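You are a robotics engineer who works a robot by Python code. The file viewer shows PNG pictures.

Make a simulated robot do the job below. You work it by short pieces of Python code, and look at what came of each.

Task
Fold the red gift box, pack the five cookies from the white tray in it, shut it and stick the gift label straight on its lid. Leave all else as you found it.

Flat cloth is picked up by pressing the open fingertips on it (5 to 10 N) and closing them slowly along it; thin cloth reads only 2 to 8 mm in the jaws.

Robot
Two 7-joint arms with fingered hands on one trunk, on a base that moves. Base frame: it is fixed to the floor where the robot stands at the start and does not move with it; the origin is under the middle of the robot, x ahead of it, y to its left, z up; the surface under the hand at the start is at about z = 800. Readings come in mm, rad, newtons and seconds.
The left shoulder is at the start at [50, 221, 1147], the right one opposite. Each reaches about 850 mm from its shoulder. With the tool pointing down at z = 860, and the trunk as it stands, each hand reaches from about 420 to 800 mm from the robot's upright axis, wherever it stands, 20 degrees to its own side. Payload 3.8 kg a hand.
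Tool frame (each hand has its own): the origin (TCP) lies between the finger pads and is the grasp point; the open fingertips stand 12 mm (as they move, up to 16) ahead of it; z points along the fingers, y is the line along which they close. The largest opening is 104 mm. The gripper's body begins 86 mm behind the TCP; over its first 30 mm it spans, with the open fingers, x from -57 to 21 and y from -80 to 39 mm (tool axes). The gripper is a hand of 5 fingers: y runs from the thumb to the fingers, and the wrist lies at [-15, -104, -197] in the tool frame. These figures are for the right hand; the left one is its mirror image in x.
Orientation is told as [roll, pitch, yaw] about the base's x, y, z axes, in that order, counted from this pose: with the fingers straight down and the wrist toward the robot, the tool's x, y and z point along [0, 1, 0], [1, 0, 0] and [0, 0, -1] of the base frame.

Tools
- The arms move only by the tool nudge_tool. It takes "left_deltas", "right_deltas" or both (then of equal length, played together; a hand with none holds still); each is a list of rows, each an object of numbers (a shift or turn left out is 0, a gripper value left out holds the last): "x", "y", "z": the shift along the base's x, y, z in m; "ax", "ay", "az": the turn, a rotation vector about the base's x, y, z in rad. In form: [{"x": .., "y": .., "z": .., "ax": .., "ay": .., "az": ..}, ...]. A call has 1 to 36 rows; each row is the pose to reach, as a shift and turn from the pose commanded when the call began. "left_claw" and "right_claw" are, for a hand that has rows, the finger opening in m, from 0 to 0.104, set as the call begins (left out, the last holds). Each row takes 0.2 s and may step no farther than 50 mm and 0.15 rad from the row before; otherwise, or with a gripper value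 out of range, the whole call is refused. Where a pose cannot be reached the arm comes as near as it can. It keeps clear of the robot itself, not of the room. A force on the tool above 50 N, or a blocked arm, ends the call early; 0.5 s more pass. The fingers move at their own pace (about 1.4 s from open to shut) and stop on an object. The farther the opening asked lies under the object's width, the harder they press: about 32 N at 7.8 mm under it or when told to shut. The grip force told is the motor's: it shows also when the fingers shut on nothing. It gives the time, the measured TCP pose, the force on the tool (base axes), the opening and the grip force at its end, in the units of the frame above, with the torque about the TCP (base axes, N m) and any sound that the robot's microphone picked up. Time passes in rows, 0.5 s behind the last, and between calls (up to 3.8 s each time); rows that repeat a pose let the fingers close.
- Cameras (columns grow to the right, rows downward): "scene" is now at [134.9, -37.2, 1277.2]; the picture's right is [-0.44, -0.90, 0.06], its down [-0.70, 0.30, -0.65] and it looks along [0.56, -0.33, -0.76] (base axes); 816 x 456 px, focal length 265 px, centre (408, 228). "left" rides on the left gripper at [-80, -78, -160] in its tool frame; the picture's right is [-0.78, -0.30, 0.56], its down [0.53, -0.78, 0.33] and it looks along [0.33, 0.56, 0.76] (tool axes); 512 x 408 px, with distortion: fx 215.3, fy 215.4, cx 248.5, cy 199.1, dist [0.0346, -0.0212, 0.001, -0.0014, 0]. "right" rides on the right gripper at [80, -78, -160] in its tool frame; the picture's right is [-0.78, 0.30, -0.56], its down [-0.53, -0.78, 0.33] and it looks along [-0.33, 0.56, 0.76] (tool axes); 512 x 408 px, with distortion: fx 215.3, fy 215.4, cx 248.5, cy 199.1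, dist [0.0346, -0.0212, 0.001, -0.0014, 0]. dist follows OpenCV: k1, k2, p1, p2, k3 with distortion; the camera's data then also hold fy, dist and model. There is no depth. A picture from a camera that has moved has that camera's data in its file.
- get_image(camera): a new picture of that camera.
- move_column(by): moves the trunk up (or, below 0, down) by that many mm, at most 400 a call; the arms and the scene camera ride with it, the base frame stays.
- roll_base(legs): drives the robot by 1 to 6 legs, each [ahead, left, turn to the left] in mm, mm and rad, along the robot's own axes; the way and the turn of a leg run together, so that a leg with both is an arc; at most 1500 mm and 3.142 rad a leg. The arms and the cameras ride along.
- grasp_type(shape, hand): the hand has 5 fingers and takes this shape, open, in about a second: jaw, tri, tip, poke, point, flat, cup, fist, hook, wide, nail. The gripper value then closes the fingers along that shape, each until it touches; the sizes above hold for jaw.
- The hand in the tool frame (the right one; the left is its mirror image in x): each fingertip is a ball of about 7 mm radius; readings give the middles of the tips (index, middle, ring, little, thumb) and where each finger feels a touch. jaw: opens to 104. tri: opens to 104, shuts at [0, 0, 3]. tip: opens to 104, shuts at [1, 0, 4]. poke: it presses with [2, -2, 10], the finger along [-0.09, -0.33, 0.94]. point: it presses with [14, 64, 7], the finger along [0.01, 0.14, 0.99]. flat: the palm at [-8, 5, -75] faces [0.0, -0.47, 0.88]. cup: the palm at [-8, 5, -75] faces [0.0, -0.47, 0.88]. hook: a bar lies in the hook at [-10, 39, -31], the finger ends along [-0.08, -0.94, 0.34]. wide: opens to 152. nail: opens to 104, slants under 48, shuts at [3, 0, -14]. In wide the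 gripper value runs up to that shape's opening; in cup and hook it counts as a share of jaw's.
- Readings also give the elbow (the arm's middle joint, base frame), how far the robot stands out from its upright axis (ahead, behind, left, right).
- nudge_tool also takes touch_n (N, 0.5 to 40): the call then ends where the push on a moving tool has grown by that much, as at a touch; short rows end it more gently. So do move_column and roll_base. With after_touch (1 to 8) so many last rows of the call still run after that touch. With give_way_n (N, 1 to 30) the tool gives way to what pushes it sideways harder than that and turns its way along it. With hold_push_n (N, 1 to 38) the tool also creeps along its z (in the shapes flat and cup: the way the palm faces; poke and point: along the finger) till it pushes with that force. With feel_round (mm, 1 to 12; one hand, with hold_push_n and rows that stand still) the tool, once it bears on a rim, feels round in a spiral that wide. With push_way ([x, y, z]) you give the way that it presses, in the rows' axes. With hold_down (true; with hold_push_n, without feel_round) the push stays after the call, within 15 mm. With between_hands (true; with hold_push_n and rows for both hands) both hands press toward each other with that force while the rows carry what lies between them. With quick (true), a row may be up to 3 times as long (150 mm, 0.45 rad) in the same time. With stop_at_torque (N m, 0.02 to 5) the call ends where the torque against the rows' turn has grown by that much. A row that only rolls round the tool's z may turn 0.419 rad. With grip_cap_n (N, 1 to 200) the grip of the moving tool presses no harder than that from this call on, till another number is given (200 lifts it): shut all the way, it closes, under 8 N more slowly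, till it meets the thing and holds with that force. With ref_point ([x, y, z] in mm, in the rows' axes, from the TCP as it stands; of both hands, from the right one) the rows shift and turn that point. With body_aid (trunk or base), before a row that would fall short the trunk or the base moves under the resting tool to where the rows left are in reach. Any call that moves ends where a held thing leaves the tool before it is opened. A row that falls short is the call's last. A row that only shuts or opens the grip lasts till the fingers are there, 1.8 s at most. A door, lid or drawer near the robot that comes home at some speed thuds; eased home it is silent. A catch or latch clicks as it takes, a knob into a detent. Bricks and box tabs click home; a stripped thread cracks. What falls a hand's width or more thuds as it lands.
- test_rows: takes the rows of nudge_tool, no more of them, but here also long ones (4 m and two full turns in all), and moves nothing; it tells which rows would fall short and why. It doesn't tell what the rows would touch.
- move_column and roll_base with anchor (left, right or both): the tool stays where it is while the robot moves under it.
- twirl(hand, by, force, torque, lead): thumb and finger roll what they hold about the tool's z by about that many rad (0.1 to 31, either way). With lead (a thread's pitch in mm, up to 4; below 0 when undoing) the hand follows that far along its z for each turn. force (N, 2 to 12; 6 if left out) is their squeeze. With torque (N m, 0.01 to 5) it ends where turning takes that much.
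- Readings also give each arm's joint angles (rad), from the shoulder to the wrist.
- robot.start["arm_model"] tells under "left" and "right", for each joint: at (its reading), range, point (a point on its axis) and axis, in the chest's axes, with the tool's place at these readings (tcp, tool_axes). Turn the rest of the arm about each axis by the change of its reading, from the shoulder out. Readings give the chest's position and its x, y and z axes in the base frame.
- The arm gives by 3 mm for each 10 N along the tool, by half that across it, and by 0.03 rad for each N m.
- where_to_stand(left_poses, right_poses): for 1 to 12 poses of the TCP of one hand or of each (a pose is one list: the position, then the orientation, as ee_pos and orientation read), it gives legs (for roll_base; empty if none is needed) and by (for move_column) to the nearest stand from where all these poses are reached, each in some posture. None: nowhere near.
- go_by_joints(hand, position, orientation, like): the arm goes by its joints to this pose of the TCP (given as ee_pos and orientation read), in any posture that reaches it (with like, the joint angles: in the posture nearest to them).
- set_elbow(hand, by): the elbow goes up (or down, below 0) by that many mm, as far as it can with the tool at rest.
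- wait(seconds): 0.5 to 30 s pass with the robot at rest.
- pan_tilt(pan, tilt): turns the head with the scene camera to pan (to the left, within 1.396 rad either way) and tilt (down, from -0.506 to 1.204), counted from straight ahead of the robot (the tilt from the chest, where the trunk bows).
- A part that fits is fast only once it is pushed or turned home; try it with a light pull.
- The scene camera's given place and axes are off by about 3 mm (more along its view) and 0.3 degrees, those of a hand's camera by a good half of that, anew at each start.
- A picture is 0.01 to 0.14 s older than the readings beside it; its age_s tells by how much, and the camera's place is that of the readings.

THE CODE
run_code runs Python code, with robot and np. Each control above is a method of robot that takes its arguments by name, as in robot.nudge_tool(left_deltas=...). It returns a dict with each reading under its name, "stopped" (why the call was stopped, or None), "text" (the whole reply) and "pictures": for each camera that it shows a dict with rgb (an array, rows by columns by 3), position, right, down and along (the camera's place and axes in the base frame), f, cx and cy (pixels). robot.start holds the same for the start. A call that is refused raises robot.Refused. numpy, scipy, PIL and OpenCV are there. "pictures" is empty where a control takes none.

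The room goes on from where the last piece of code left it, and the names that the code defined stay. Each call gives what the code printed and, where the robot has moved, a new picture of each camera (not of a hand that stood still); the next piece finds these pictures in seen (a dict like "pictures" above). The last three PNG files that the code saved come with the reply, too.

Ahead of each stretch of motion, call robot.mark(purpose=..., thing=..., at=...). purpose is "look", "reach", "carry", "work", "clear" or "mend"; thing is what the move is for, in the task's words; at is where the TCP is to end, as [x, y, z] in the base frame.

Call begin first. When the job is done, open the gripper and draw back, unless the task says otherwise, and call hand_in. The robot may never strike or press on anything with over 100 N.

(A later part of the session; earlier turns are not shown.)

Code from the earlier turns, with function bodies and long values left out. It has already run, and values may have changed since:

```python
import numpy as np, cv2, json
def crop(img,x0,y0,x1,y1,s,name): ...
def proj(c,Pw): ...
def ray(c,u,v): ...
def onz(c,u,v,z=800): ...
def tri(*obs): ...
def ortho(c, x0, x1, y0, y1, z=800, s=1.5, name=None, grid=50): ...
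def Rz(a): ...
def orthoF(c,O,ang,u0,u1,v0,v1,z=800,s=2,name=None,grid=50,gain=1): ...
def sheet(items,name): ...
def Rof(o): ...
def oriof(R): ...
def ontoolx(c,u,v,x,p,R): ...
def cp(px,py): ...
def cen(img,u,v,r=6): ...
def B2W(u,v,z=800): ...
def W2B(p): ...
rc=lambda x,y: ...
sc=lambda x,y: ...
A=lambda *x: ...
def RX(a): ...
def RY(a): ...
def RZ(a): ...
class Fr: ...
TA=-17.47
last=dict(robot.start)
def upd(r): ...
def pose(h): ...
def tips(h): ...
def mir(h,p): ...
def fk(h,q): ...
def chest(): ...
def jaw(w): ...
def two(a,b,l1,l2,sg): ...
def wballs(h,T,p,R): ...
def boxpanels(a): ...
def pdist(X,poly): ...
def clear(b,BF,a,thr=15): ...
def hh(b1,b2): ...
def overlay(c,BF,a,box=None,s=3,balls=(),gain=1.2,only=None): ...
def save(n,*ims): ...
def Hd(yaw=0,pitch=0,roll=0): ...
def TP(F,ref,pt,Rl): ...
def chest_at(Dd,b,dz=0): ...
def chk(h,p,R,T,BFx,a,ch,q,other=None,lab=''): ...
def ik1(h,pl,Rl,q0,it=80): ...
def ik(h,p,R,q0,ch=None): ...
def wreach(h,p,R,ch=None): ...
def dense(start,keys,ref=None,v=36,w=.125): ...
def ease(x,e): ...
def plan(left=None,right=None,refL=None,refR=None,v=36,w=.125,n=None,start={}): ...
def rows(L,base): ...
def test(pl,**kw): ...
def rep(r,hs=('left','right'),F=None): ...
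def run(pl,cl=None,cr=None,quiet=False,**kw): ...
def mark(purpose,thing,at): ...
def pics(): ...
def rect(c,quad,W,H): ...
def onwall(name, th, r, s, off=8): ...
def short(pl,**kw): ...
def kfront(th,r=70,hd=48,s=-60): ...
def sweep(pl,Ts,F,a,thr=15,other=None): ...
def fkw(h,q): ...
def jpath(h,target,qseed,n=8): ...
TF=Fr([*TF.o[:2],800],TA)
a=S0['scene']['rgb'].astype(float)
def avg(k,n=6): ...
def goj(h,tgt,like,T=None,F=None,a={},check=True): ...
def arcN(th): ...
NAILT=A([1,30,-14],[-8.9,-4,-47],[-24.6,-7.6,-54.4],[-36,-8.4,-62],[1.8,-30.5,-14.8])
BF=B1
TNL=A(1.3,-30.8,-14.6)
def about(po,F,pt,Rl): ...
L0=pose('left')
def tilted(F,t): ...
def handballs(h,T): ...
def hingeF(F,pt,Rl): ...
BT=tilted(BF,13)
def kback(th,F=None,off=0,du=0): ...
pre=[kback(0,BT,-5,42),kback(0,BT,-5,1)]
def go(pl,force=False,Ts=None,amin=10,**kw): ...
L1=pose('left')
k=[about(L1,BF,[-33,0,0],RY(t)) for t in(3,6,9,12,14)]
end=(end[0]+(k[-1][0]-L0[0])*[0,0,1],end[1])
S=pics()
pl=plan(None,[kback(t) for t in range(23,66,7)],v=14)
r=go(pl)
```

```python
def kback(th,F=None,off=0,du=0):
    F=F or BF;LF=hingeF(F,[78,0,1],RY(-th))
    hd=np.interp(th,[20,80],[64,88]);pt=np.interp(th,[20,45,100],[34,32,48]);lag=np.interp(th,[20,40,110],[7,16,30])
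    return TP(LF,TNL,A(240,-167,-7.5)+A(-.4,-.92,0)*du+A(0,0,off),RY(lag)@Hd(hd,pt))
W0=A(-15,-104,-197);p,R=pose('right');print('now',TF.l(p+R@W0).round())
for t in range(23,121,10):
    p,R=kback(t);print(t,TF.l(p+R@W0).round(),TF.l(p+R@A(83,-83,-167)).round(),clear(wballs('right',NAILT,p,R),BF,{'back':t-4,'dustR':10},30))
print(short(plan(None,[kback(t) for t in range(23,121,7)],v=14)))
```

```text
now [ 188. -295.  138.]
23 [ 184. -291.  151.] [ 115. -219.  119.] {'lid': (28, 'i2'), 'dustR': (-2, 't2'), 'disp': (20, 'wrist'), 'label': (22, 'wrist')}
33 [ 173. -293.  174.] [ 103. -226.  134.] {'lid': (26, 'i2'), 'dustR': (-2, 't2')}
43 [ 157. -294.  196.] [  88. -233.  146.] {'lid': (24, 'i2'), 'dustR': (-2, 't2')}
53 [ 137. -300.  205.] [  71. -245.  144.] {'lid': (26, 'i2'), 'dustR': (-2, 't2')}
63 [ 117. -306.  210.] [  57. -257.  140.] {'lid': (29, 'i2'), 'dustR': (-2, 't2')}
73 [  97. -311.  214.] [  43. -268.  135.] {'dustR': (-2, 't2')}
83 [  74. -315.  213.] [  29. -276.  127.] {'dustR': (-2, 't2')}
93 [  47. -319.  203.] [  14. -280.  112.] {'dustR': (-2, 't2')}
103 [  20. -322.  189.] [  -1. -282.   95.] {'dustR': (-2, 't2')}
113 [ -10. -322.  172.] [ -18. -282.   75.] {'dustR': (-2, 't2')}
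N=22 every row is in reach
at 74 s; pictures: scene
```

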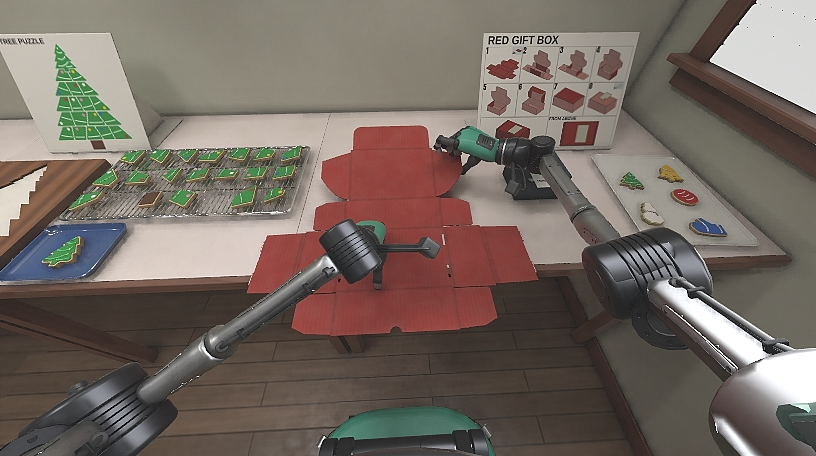

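```python
pl=plan(None,[kback(t,du=1.5) for t in range(23,66,7)],v=14)
r=go(pl,amin=5);print(tips('right')[4]);rep(r,('left',))
S=pics();a={'back':60,'dustR':8}
save('t1.png',overlay(S['scene'],BF,a,(220,20,580,380),3))
save('t2.png',overlay(S['left'],BF,a,(0,0,512,408),2,gain=1.6),overlay(S['right'],BF,a,(0,0,360,408),2,gain=1.6))
```

```text
stopped: None t 77.1
  right B [ 152.3 -135.9  154.3] F [ 2.2 -1.  -1.7] M [ 0.   -0.01  0.04] w 45.3 g 0.0 q [ 0.7  0.5 -0.3  1.4  2.  -1.2 -2. ]
  > left_still pressing with: 14
  > left_touch: [-, [8.0, 55.7, 12.4], -, -, -]
  > right_touch: [-, -, -, -, [2.5, -24.4, -18.9]]
  > right joints allow a turn about the tool's z of: [1.222, -1.745]
  > stops so far: 1
[  1.1 -30.9 -14.7]
stopped: None t 77.1
  left B [-21.1  31.6  14.2] F [-3.6  1.3 15.4] M [ 0.15 -0.8   0.06] w 95.4 g 0.0 q [ 0.6  0.5 -0.9  2.1  0.1 -1.6  1. ]
  > left_still pressing with: 14
  > left_touch: [-, [8.0, 55.7, 12.4], -, -, -]
  > right_touch: [-, -, -, -, [2.5, -24.4, -18.9]]
  > right joints allow a turn about the tool's z of: [1.222, -1.745]
  > stops so far: 1
at 77 s; pictures: scene, right, t1.png, t2.png
```

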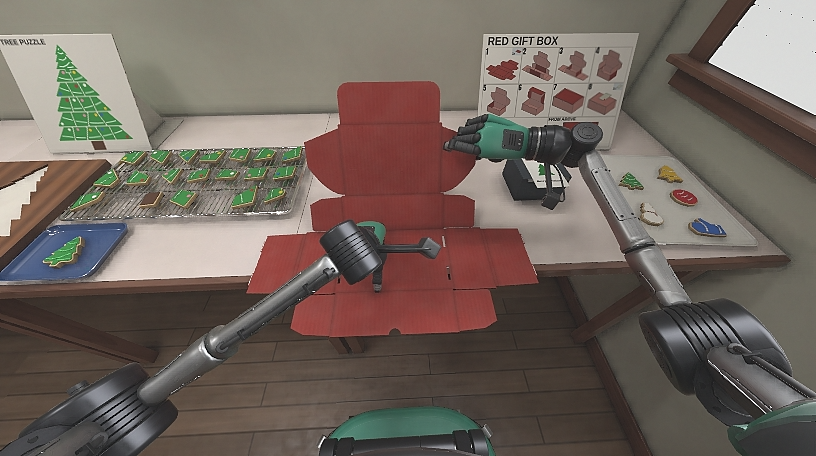

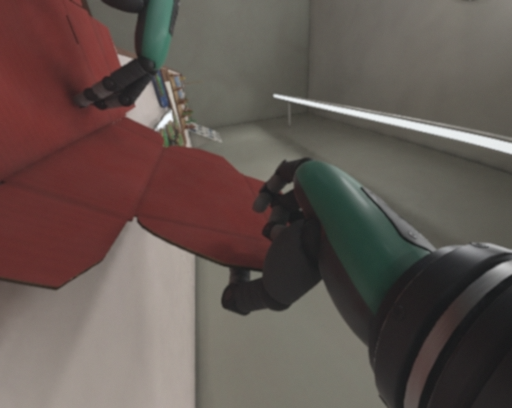

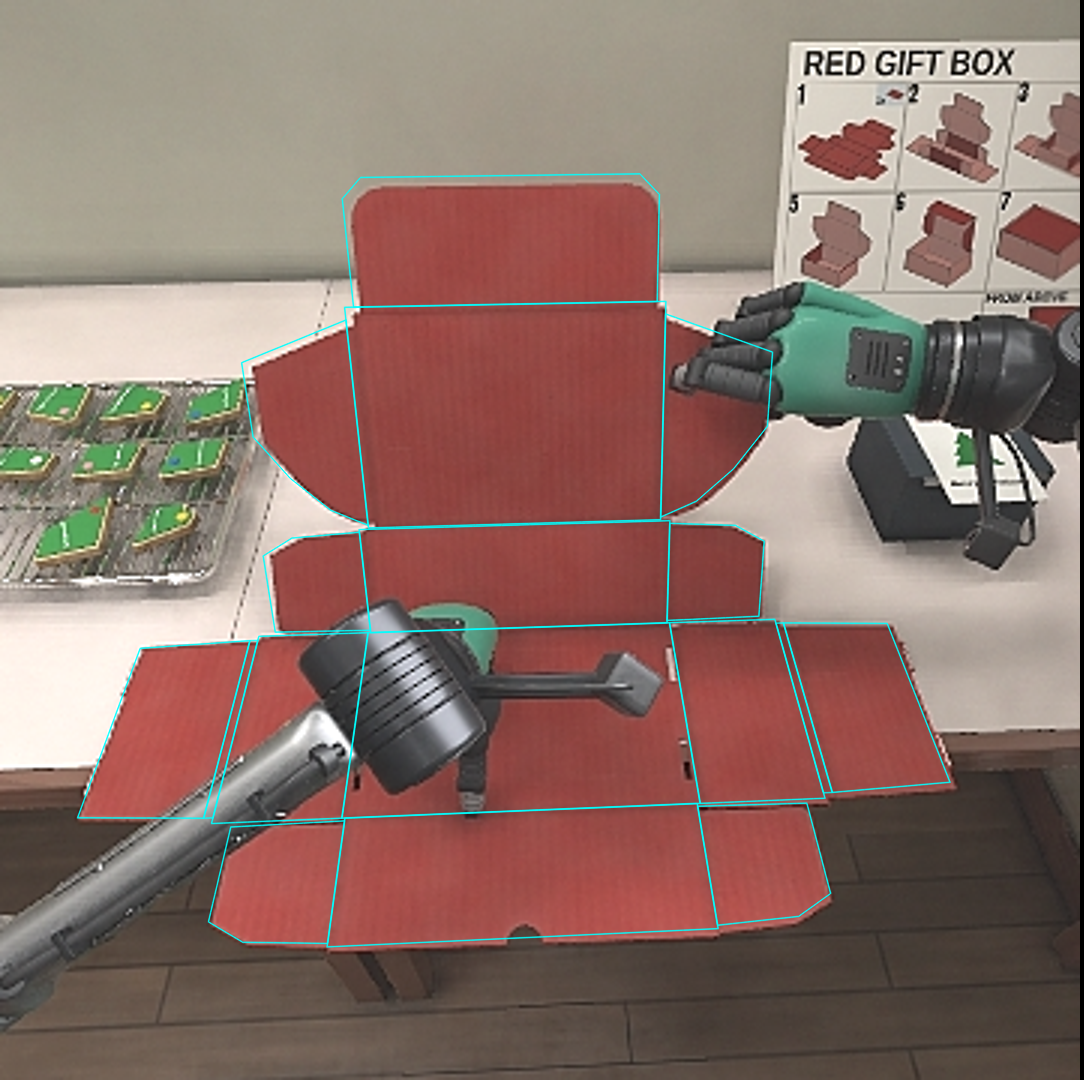

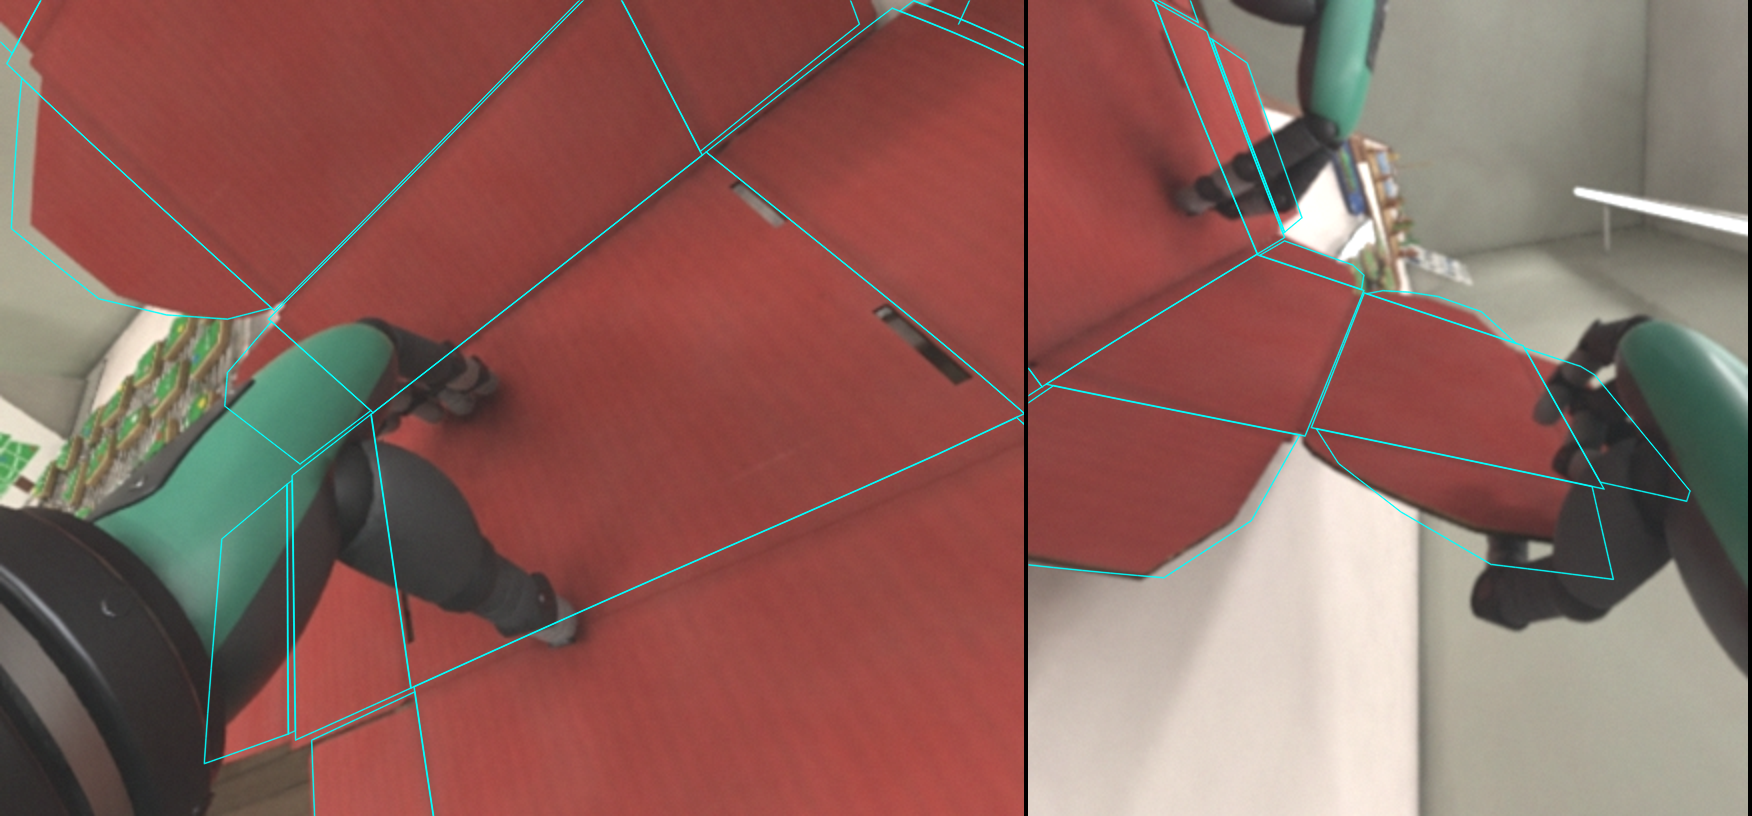

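```python
from scipy.ndimage import map_coordinates,gaussian_filter
from scipy.optimize import least_squares
DIM=dict(a=77.6,b=117.6,H=81.5,Hb=82.5,wb=114.8,ear=72,lid=151,lw=108.3,tuck=76,dust=73.5,Hs=83.5,ri=6,Hi=81.5)
def boxpanels(a):
    g=lambda k:a.get(k,0);Pn={};d=DIM
    def add(n,o,R,pts): Pn[n]=o+np.c_[np.array(pts,float),np.zeros(len(pts))]@R.T
    z=A(0,0,1);I=np.eye(3);A_,B_=d['a'],d['b'];wb=d['wb'];E=d['ear']
    add('base',z,I,[(-A_,-B_),(A_,-B_),(A_,B_),(-A_,B_)])
    for n,sg,H in (('front',-1,d['H']),('back',1,d['Hb'])):
        o=z+A(sg*A_,0,0);R=RY(-sg*g(n));add(n,o,R,[(0,-wb),(sg*H,-wb),(sg*H,wb),(0,wb)])
        for m,sv in (('L',1),('R',-1)):
            add(n+m,o+R@A(0,sv*wb,0),R@RX(sv*g(n+m)),[(sg*2,0),(sg*79.5,0),(sg*76,sv*48),(sg*64,sv*E),(sg*3,sv*E)])
        if sg==1:
            o2=o+R@A(H,0,0);R2=R@RY(-g('lid'));L=d['lid'];lw=d['lw'];add('lid',o2,R2,[(0,-lw),(L,-lw),(L,lw),(0,lw)]);T=d['tuck'];Du=d['dust']
            add('tuck',o2+R2@A(L,0,0),R2@RY(-g('tuck')),[(0,-103),(T-16,-103),(T-4,-97),(T,-86),(T,86),(T-4,97),(T-16,103),(0,103)])
            for m,sv in (('L',1),('R',-1)):
                add('dust'+m,o2+R2@A(0,sv*lw,0),R2@RX(sv*g('dust'+m)),[(2,0),(143,0),(118,sv*Du),(68,sv*Du),(33,sv*48),(12,sv*24)])
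    for m,sv in (('L',1),('R',-1)):
        o=z+A(0,sv*B_,0);R=RX(sv*g('side'+m));Hs=d['Hs'];add('side'+m,o,R,[(-A_,0),(A_,0),(A_,sv*Hs),(-A_,sv*Hs)])
        o=o+R@A(0,sv*Hs,0);R=R@RX(sv*g('in'+m)/2);add('ridge'+m,o,R,[(-73.5,0),(73.5,0),(73.5,sv*d['ri']),(-73.5,sv*d['ri'])])
        o=o+R@A(0,sv*d['ri'],0);R=R@RX(sv*g('in'+m)/2);add('in'+m,o,R,[(-73.5,0),(73.5,0),(70.5,sv*d['Hi']),(-70.5,sv*d['Hi'])])
    return Pn
def occl(c,W,polys,balls):
    o=np.asarray(c['position'],float);d=W-o;n=np.linalg.norm(d,axis=1);u=d/n[:,None];hid=np.zeros(len(W),bool)
    for poly in polys:
        nn=np.cross(poly[1]-poly[0],poly[2]-poly[1]);nn/=np.linalg.norm(nn);den=u@nn;t=((poly[0]-o)@nn)/np.where(np.abs(den)<1e-6,1e-6,den);X=o+u*t[:,None];ins=(t>0)&(t<n-4)
        for a_,b_ in zip(poly,np.roll(poly,-1,0)): ins&=np.cross(b_-a_,X-a_)@nn>=0
        hid|=ins
    if len(balls):
        t=u@(balls[:,:3]-o).T;d2=((balls[:,:3]-o)**2).sum(1)[None]-t*t
        hid|=((d2<(balls[:,3]+2+t*.008)**2)&(t>30)&(t<n[:,None]+10)).any(1)
    return hid
def robotballs(skipcam=None):
    out=[]
    for h in('left','right'):
        b=wballs(h,mir(h,tips(h)),*pose(h))
        if h==skipcam: b=b[b[:,4]!=15]
        out.append(b);p,R=pose(h);w=p+R@mir(h,W0);e=np.array(last[h+'_elbow'])
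        out.append(np.array([[*(w+(e-w)*s),55 if s==0 else(70 if s==1 else 28),14] for s in np.linspace(0,1,16)]))
    return np.vstack(out)
def edgepts(a,names):
    Pn=boxpanels(a);X=[];Dd=[]
    for n,i,s in names:
        p,q=Pn[n][i],Pn[n][(i+1)%len(Pn[n])];X.append(p+(q-p)*s);Dd.append((q-p)/np.linalg.norm(q-p))
    return np.array(X),np.array(Dd)
def fit(S,F,a,free,cams=('scene','left','right'),rng=(7,4,3,2),only=None,verbose=True):
    a=dict(a);st=np.array([0.,0,0]+[a.get(k,0) for k in free if k!='pose']);ks=[k for k in free if k!='pose'];usep='pose' in free
    def unpack(x):
        G=Fr(F.w([x[0],x[1],0]),F.deg+x[2]) if usep else F;b=dict(a);b.update(zip(ks,x[3:]));return G,b
    names=[(n,i,s) for n,poly in boxpanels(a).items() if not n.startswith('ridge') and(not only or n in only) for i in range(len(poly)) for m in [max(1,int(np.linalg.norm(poly[i]-poly[(i+1)%len(poly)])/7))] for s in (np.arange(m)+.5)/m]
    x=st.copy();ims={k:np.stack([gaussian_filter(S[k]['rgb'][...,j].astype(float),.7) for j in range(3)]) for k in cams};rb={k:robotballs(k) for k in cams}
    for R_ in rng:
        G,b=unpack(x);X,Dd=edgepts(b,names);W=G.w(X);Dw=Dd@G.R.T;polys=[G.w(p) for p in boxpanels(b).values()];M={}
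        for k in cams:
            c=S[k];d=W-c['position'];ok=d@c['along']>.45*np.linalg.norm(d,axis=1);uv=proj(c,W);H,Wd=c['rgb'].shape[:2]
            ok&=(uv[:,0]>8)&(uv[:,0]<Wd-8)&(uv[:,1]>8)&(uv[:,1]<H-8)&~occl(c,W,polys,rb[k]);idx=np.where(ok)[0]
            if len(idx)==0: continue
            t=proj(c,W[idx]+Dw[idx])-uv[idx];t/=np.linalg.norm(t,axis=1)[:,None]+1e-9;nn=np.c_[-t[:,1],t[:,0]];o=np.arange(-R_-.5,R_+.51,.25)
            pr=0
            for e in(-1.5,0,1.5):
                pp=uv[idx][:,None]+nn[:,None]*o[None,:,None]+t[:,None]*e;pr=pr+np.stack([map_coordinates(ims[k][j],[pp[...,1],pp[...,0]],order=1) for j in range(3)],-1)/3
            gr=np.linalg.norm(pr[:,4:]-pr[:,:-4],axis=2);oo=o[2:-2];j=(gr*(1-.3*np.abs(oo)/R_)).argmax(1);gm=gr[np.arange(len(idx)),j];red=(pr[...,0]>1.45*pr[...,1]).any(1);g=(gm>4)&red&(j>0)&(j<len(oo)-1)
            M[k]=(idx[g],(uv[idx]+nn*oo[j][:,None])[g],nn[g],np.minimum(gm[g]/15,1)*(1.3 if k=='scene' else .7))
        def res(x_):
            G,b=unpack(x_);W=G.w(edgepts(b,names)[0])
            return np.concatenate([((proj(S[k],W[i])-tg)*nn).sum(1)*w for k,(i,tg,nn,w) in M.items()]+[(x_-st)*.03])
        sol=least_squares(res,x,loss='soft_l1',f_scale=.7,x_scale=1,diff_step=None,max_nfev=12);x=sol.x
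    G,b=unpack(x);sd=np.sqrt(np.diag(np.linalg.pinv(sol.jac.T@sol.jac)))
    if verbose: print('fit: table',TF.l(G.o).round(1),'yaw',round(G.deg-TA,2),{k:f'{b[k]:.1f}±{s:.1f}' for k,s in zip(ks,sd[3:])},{k:len(v[0]) for k,v in M.items()},'med',np.median(np.abs(sol.fun)).round(2))
    return G,b
def show(S,F,a,box=(220,20,600,380)):
    save('t1.png',overlay(S['scene'],F,a,box,3))
    save('t2.png',overlay(S['left'],F,a,(0,0,512,408),2,gain=1.6),overlay(S['right'],F,a,(0,0,400,408),2,gain=1.6))
import time;t0=time.time()
G,b=fit(S,BF,{'back':58,'dustR':14},['pose','back','lid','dustR','front'])
for k in('scene','left','right'): fit(S,G,b,['pose','back','lid','dustR'],cams=(k,))
print(time.time()-t0);show(S,G,b)
```

```text
fit: table [28.5 27.8  0.5] yaw -0.24 {'back': '54.7±0.5', 'lid': '4.6±0.7', 'dustR': '15.1±1.5', 'front': '-0.3±0.6'} {'scene': 652, 'left': 149, 'right': 132} med 0.3
fit: table [28.8 27.8  0.5] yaw -0.28 {'back': '53.9±1.0', 'lid': '5.6±1.7', 'dustR': '25.4±7.3'} {'scene': 655} med 0.34
fit: table [27.7 30.7  0.5] yaw -0.42 {'back': '51.3±1.3', 'lid': '9.7±2.3', 'dustR': '15.1±33.3'} {'left': 166} med 0.16
fit: table [25.6 27.4  0.5] yaw -0.07 {'back': '52.3±0.8', 'lid': '8.0±1.2', 'dustR': '17.2±1.6'} {'right': 196} med 0.15
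8.981003761291504
at 77 s; pictures: t1.png, t2.png
```

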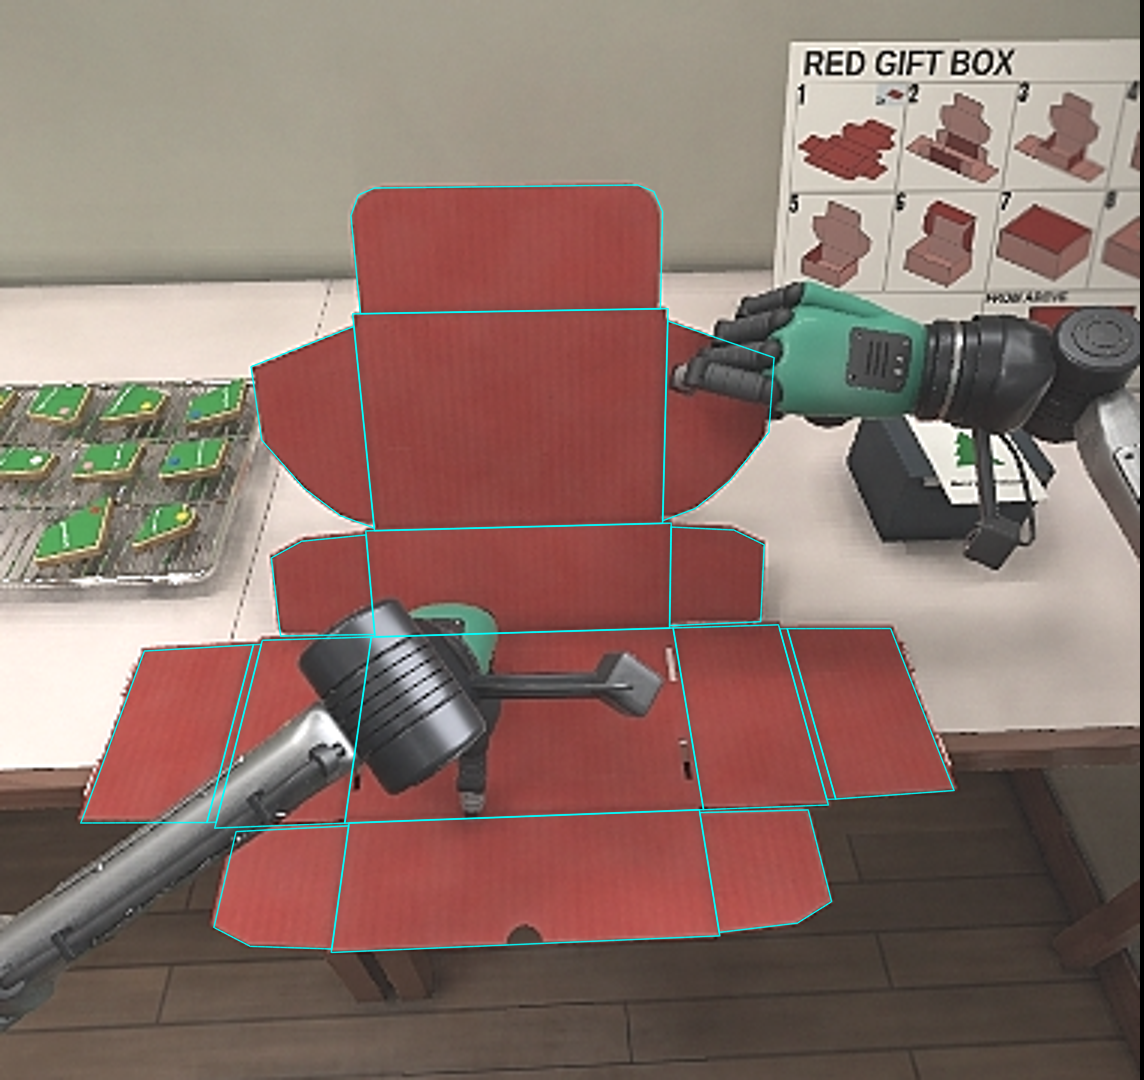

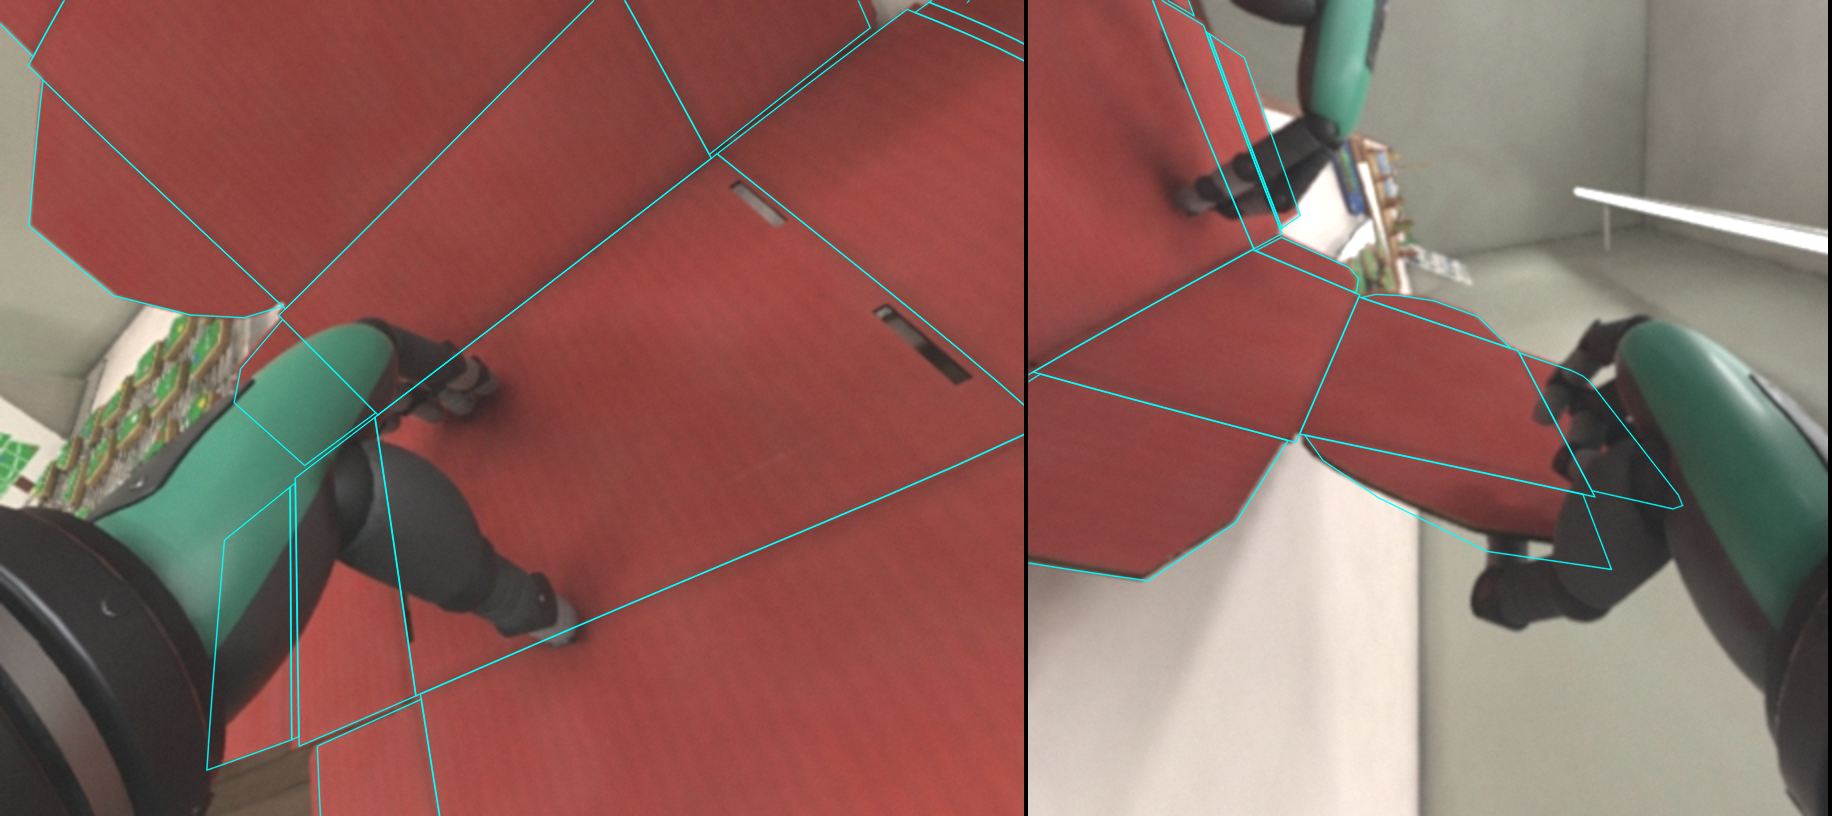

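```python
BF=Fr(TF.w([28,28,.5]),TA-.25)
bl=wballs('left',mir('left',tips('left')),*pose('left'))
for t in(100,105,110,115): print(t,clear(bl,BF,{'back':t,'lid':6},30))
pl=plan(None,[kback(t,du=-1) for t in (72,80,88,96,104,110,116)],v=13)
r=go(pl);print(tips('right')[4]);rep(r,('left',))
S=pics();G,b=fit(S,BF,{'back':104,'lid':7,'dustR':22},['pose','back','lid','dustR']);show(S,G,b,(220,0,600,380))
```

```text
100 {'base': (1, 't2'), 'front': (2, 't2'), 'back': (15, 'm1'), 'lid': (21, 'm1'), 'table': (5, 'm2')}
105 {'base': (1, 't2'), 'front': (2, 't2'), 'back': (10, 'm1'), 'lid': (14, 'm1'), 'dustL': (29, 'l1'), 'table': (5, 'm2')}
110 {'base': (1, 't2'), 'front': (2, 't2'), 'back': (4, 'm1'), 'lid': (6, 'palm'), 'dustL': (25, 'l1'), 'table': (5, 'm2')}
115 {'base': (1, 't2'), 'front': (2, 't2'), 'back': (-1, 'm1'), 'backL': (28, 'l1'), 'lid': (-4, 'palm'), 'dustL': (19, 'palm'), 'table': (5, 'm2')}
stopped: None t 81.0
  right B [   3.9 -135.6  152.2] F [ 0.8 -1.5  1.4] M [-0.01 -0.06  0.02] w 45.7 g 0.0 q [ 0.1  0.5  0.   1.9  2.1 -1.3 -2.8]
  > left_still pressing with: 14
  > left_touch: [-, [8.1, 60.5, 11.0], -, -, [-0.2, -57.3, 10.2]]
  > right_touch: [-, -, -, -, [3.4, -25.7, -17.4]]
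  > right joints allow a turn about the tool's z of: [3.316, -0.524]
  > stops so far: 1
  off right [ 2.4 -0.9 -1.8] 0.4
[  1.1 -30.9 -14.7]
stopped: None t 81.0
  left B [-16.7  34.1  13.3] F [-4.5  1.5 12.7] M [ 0.11 -0.72  0.1 ] w 96.6 g 0.1 q [ 0.5  0.5 -0.9  2.1  0.1 -1.6  1. ]
  > left_still pressing with: 14
  > left_touch: [-, [8.1, 60.5, 11.0], -, -, [-0.2, -57.3, 10.2]]
  > right_touch: [-, -, -, -, [3.4, -25.7, -17.4]]
  > right joints allow a turn about the tool's z of: [3.316, -0.524]
  > stops so far: 1
fit: table [28.2 29.3  0.5] yaw -0.24 {'back': '106.4±0.4', 'lid': '5.2±0.5', 'dustR': '13.2±1.7'} {'scene': 345, 'left': 40, 'right': 112} med 0.33
at 81 s; pictures: scene, right, t1.png, t2.png
```

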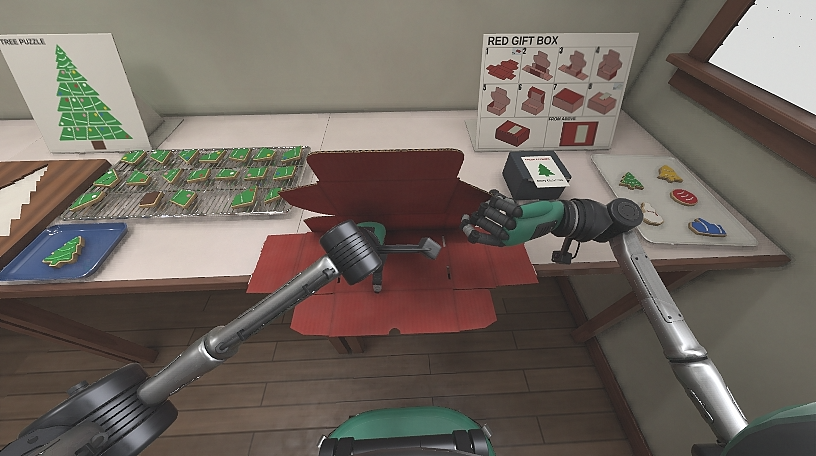

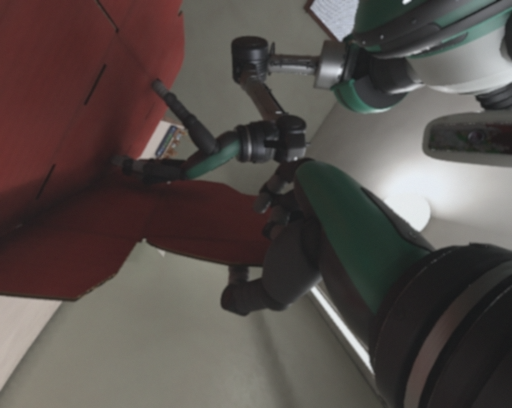

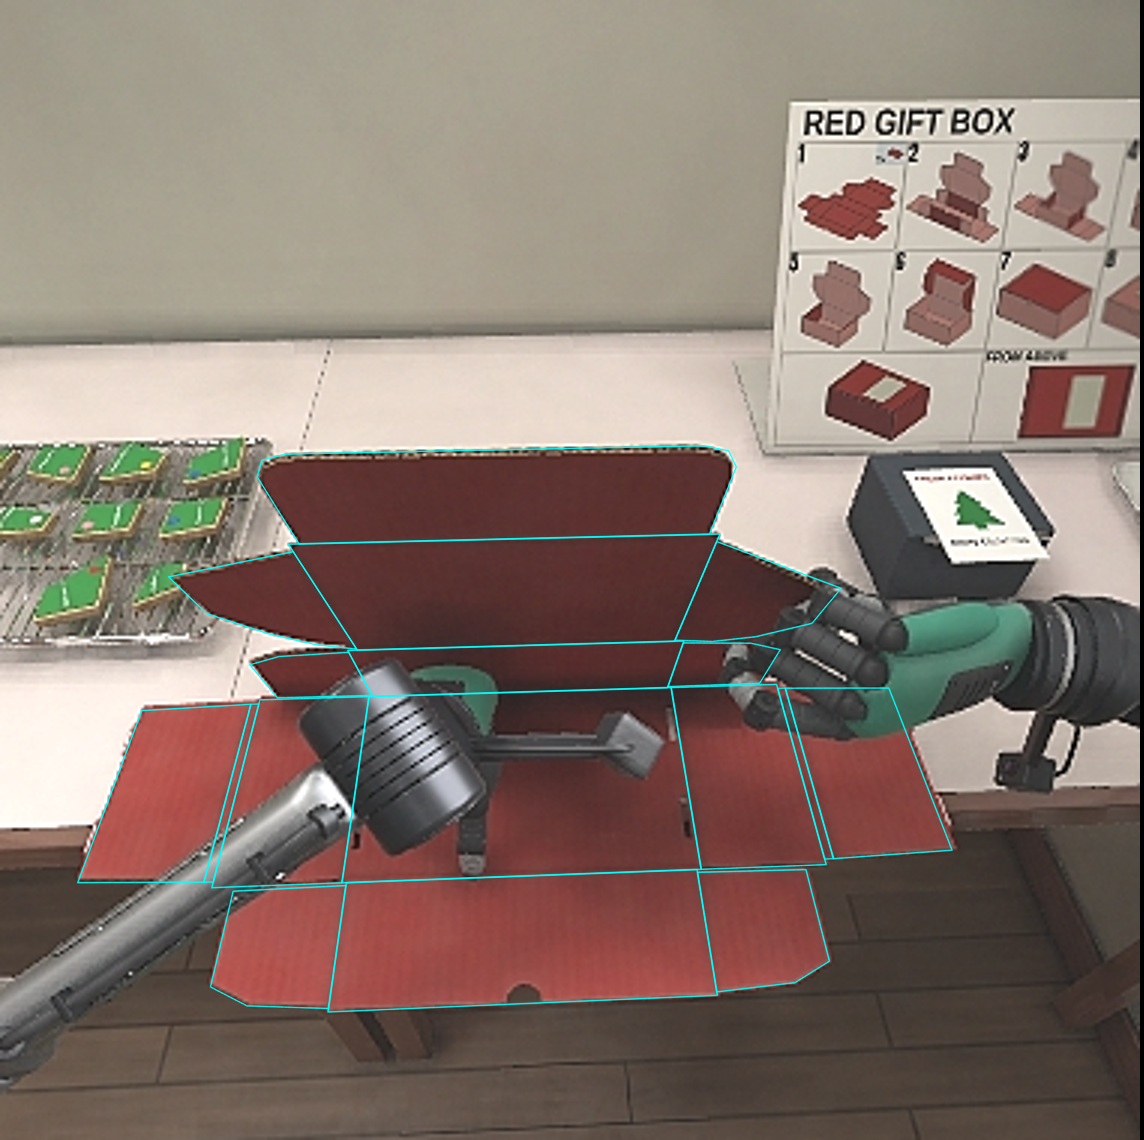

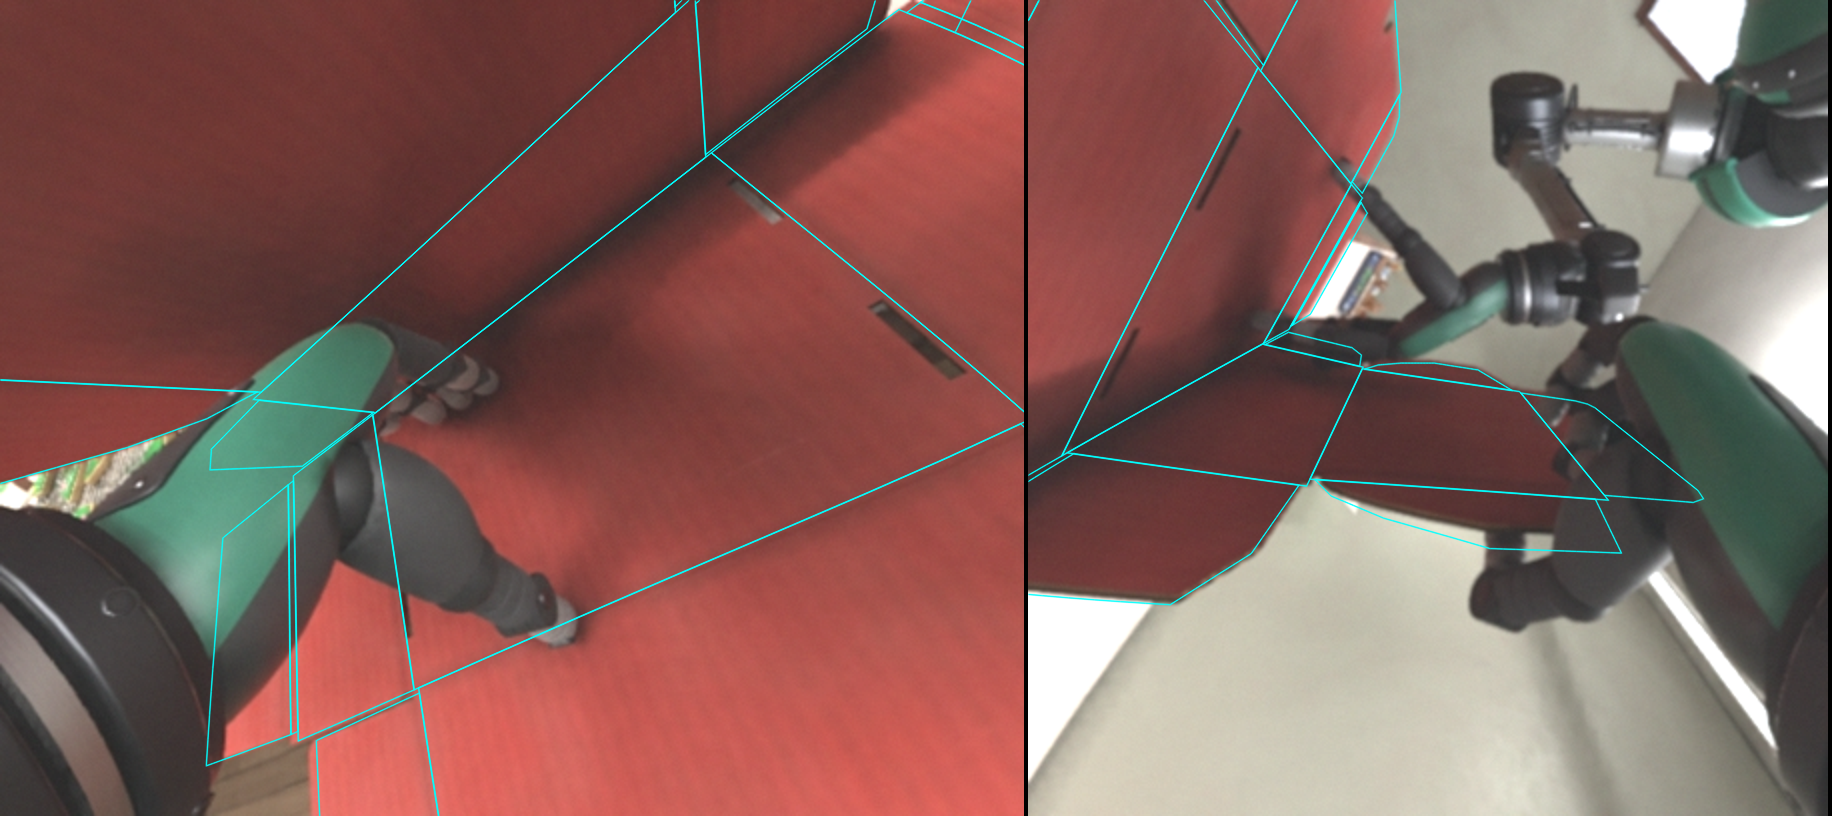

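```python
pl=plan(None,[kback(t,du=-1) for t in (108,100,92)],v=13)
r=go(pl)
S=pics();G,b=fit(S,BF,{'back':90,'lid':2,'dustR':12},['pose','back','lid','dustR'],rng=(9,6,4,2));show(S,G,b,(220,0,600,380))
```

```text
stopped: None t 82.9
  right B [  69.7 -132.8  173. ] F [ 0.9 -0.5  0.5] M [-0.04  0.02 -0.01] w 45.6 g 0.1 q [ 0.4  0.6 -0.1  1.7  2.1 -1.3 -2.4]
  > left_still pressing with: 14
  > left_touch: [-, [9.1, 59.9, 12.1], -, -, -]
  > right_touch: [-, -, -, -, [2.5, -24.5, -18.3]]
  > right joints allow a turn about the tool's z of: [2.618, -1.396]
  > stops so far: 1
  off right [-1.4  1.4  2.3] 0.1
fit: table [28.4 28.9  0.5] yaw -0.28 {'back': '86.7±0.3', 'lid': '1.9±0.4', 'dustR': '10.6±1.3'} {'scene': 473, 'left': 46, 'right': 117} med 0.32
at 83 s; pictures: scene, right, t1.png, t2.png
```

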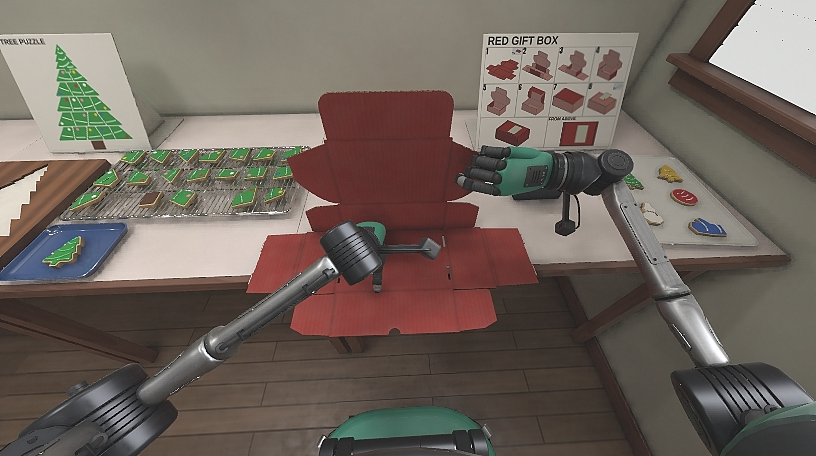

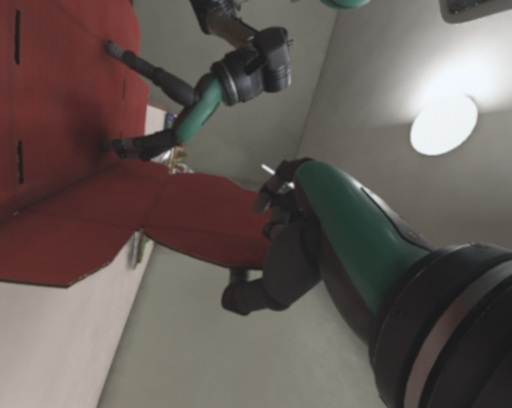

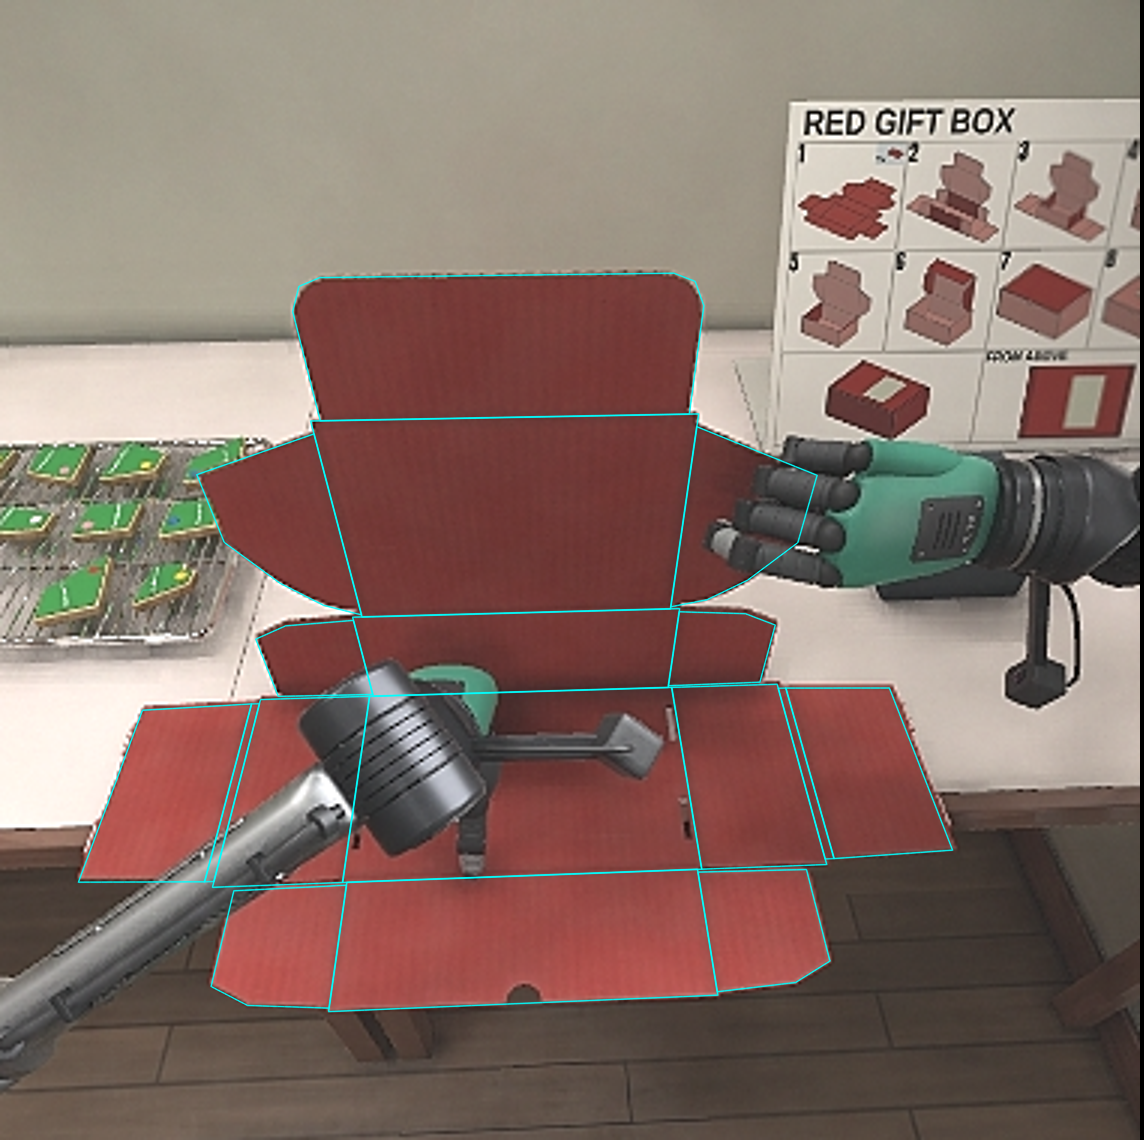

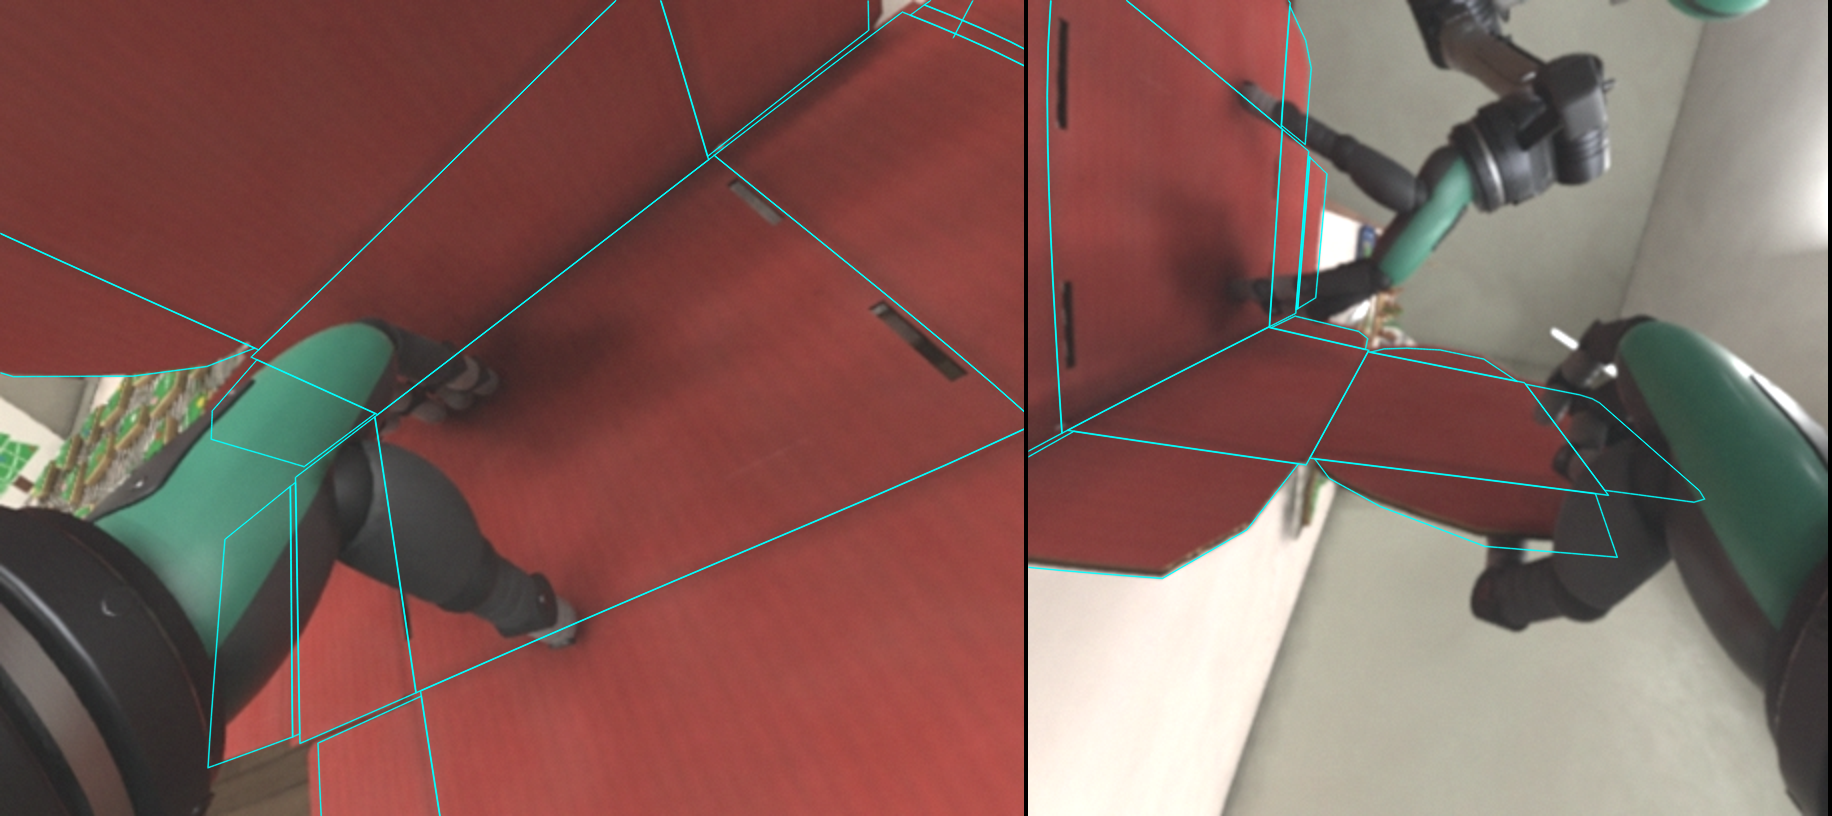

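```python
def kback(th,F=None,off=0,du=0):
    F=F or BF;LF=hingeF(F,[78,0,1],RY(-th))
    hd=np.interp(th,[20,80,110,138],[64,88,88,95]);pt=np.interp(th,[20,45,100,138],[34,32,48,50]);lag=np.interp(th,[20,40,100,138],[7,16,28,52])
    return TP(LF,TNL,A(240,-167,-7.5)+A(-.4,-.92,0)*du+A(0,0,off),RY(lag)@Hd(hd,pt))
TH0=A(0,-8,3)
def lean(pt,u=18,v=25,hd=-8): return TP(BF,TH0,[u,v,2.5+8.5],Hd(hd,pt))
bl=wballs('left',jaw(0),*lean(45));q=np.array(last['right_joint angles'])
for t in range(100,141,10):
    a={'back':t-10,'lid':6,'dustR':20}
    q,b=chk('right',*kback(t,du=-1),NAILT,BF,a,None,q,bl,lab=str(t));print('   L',clear(bl,BF,a,25))
    b=b[b[:,4]!=13];print('   not thumb',clear(b,BF,a,20))
print(short(plan(None,[kback(t,du=-1) for t in range(100,141,8)],v=13)))
print(short(plan([lean(0,10),lean(20,14),lean(45)],refL=TH0,v=10)))
```

```text
100 r err 0 0.00 q [ 0.3  0.5 -0.   1.7  2.1 -1.4 -2.5] mg 0.50 elb [-320. -380.  110.] {'dustR': (0, 't2')} (141, 'i2', 'palm')
   L {'base': (2, 't2'), 'table': (4, 't2')}
   not thumb {'dustR': (4, 'r2')}
110 r err 0 0.00 q [ 0.2  0.5  0.   1.8  2.  -1.4 -2.6] mg 0.44 elb [-350. -370.  100.] {'dustR': (-1, 'r2')} (137, 'i2', 'palm')
   L {'base': (2, 't2'), 'table': (4, 't2')}
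   not thumb {'dustR': (-1, 'r2')}
120 r err 0 0.00 q [ 0.1  0.5  0.1  1.9  2.  -1.4 -2.6] mg 0.38 elb [-370. -360.   90.] {'dustR': (-4, 'r2')} (125, 'i1', 'cam')
   L {'base': (2, 't2'), 'back': (18, 'r1'), 'lid': (18, 'r1'), 'table': (4, 't2')}
   not thumb {'dustR': (-4, 'r2')}
130 r err 0 0.00 q [ 0.   0.4  0.1  2.   1.9 -1.5 -2.7] mg 0.30 elb [-400. -360.   90.] {'dustR': (-6, 'r2')} (102, 'i1', 'cam')
   L {'base': (2, 't2'), 'back': (4, 'r1'), 'lid': (3, 'r1'), 'table': (4, 't2')}
   not thumb {'dustR': (-6, 'r2')}
140 r err 0 0.00 q [-0.1  0.4  0.2  2.   1.9 -1.5 -2.8] mg 0.17 elb [-420. -350.   90.] {'dustR': (-4, 'r2')} (84, 'i2', 'cam')
   L {'base': (2, 't2'), 'back': (-7, 'r1'), 'lid': (-12, 'palm'), 'dustL': (18, 'palm'), 'table': (4, 't2')}
   not thumb {'dustR': (-4, 'r2')}
N=13 every row is in reach
N=11 every row is in reach
at 83 s; pictures: scene
```

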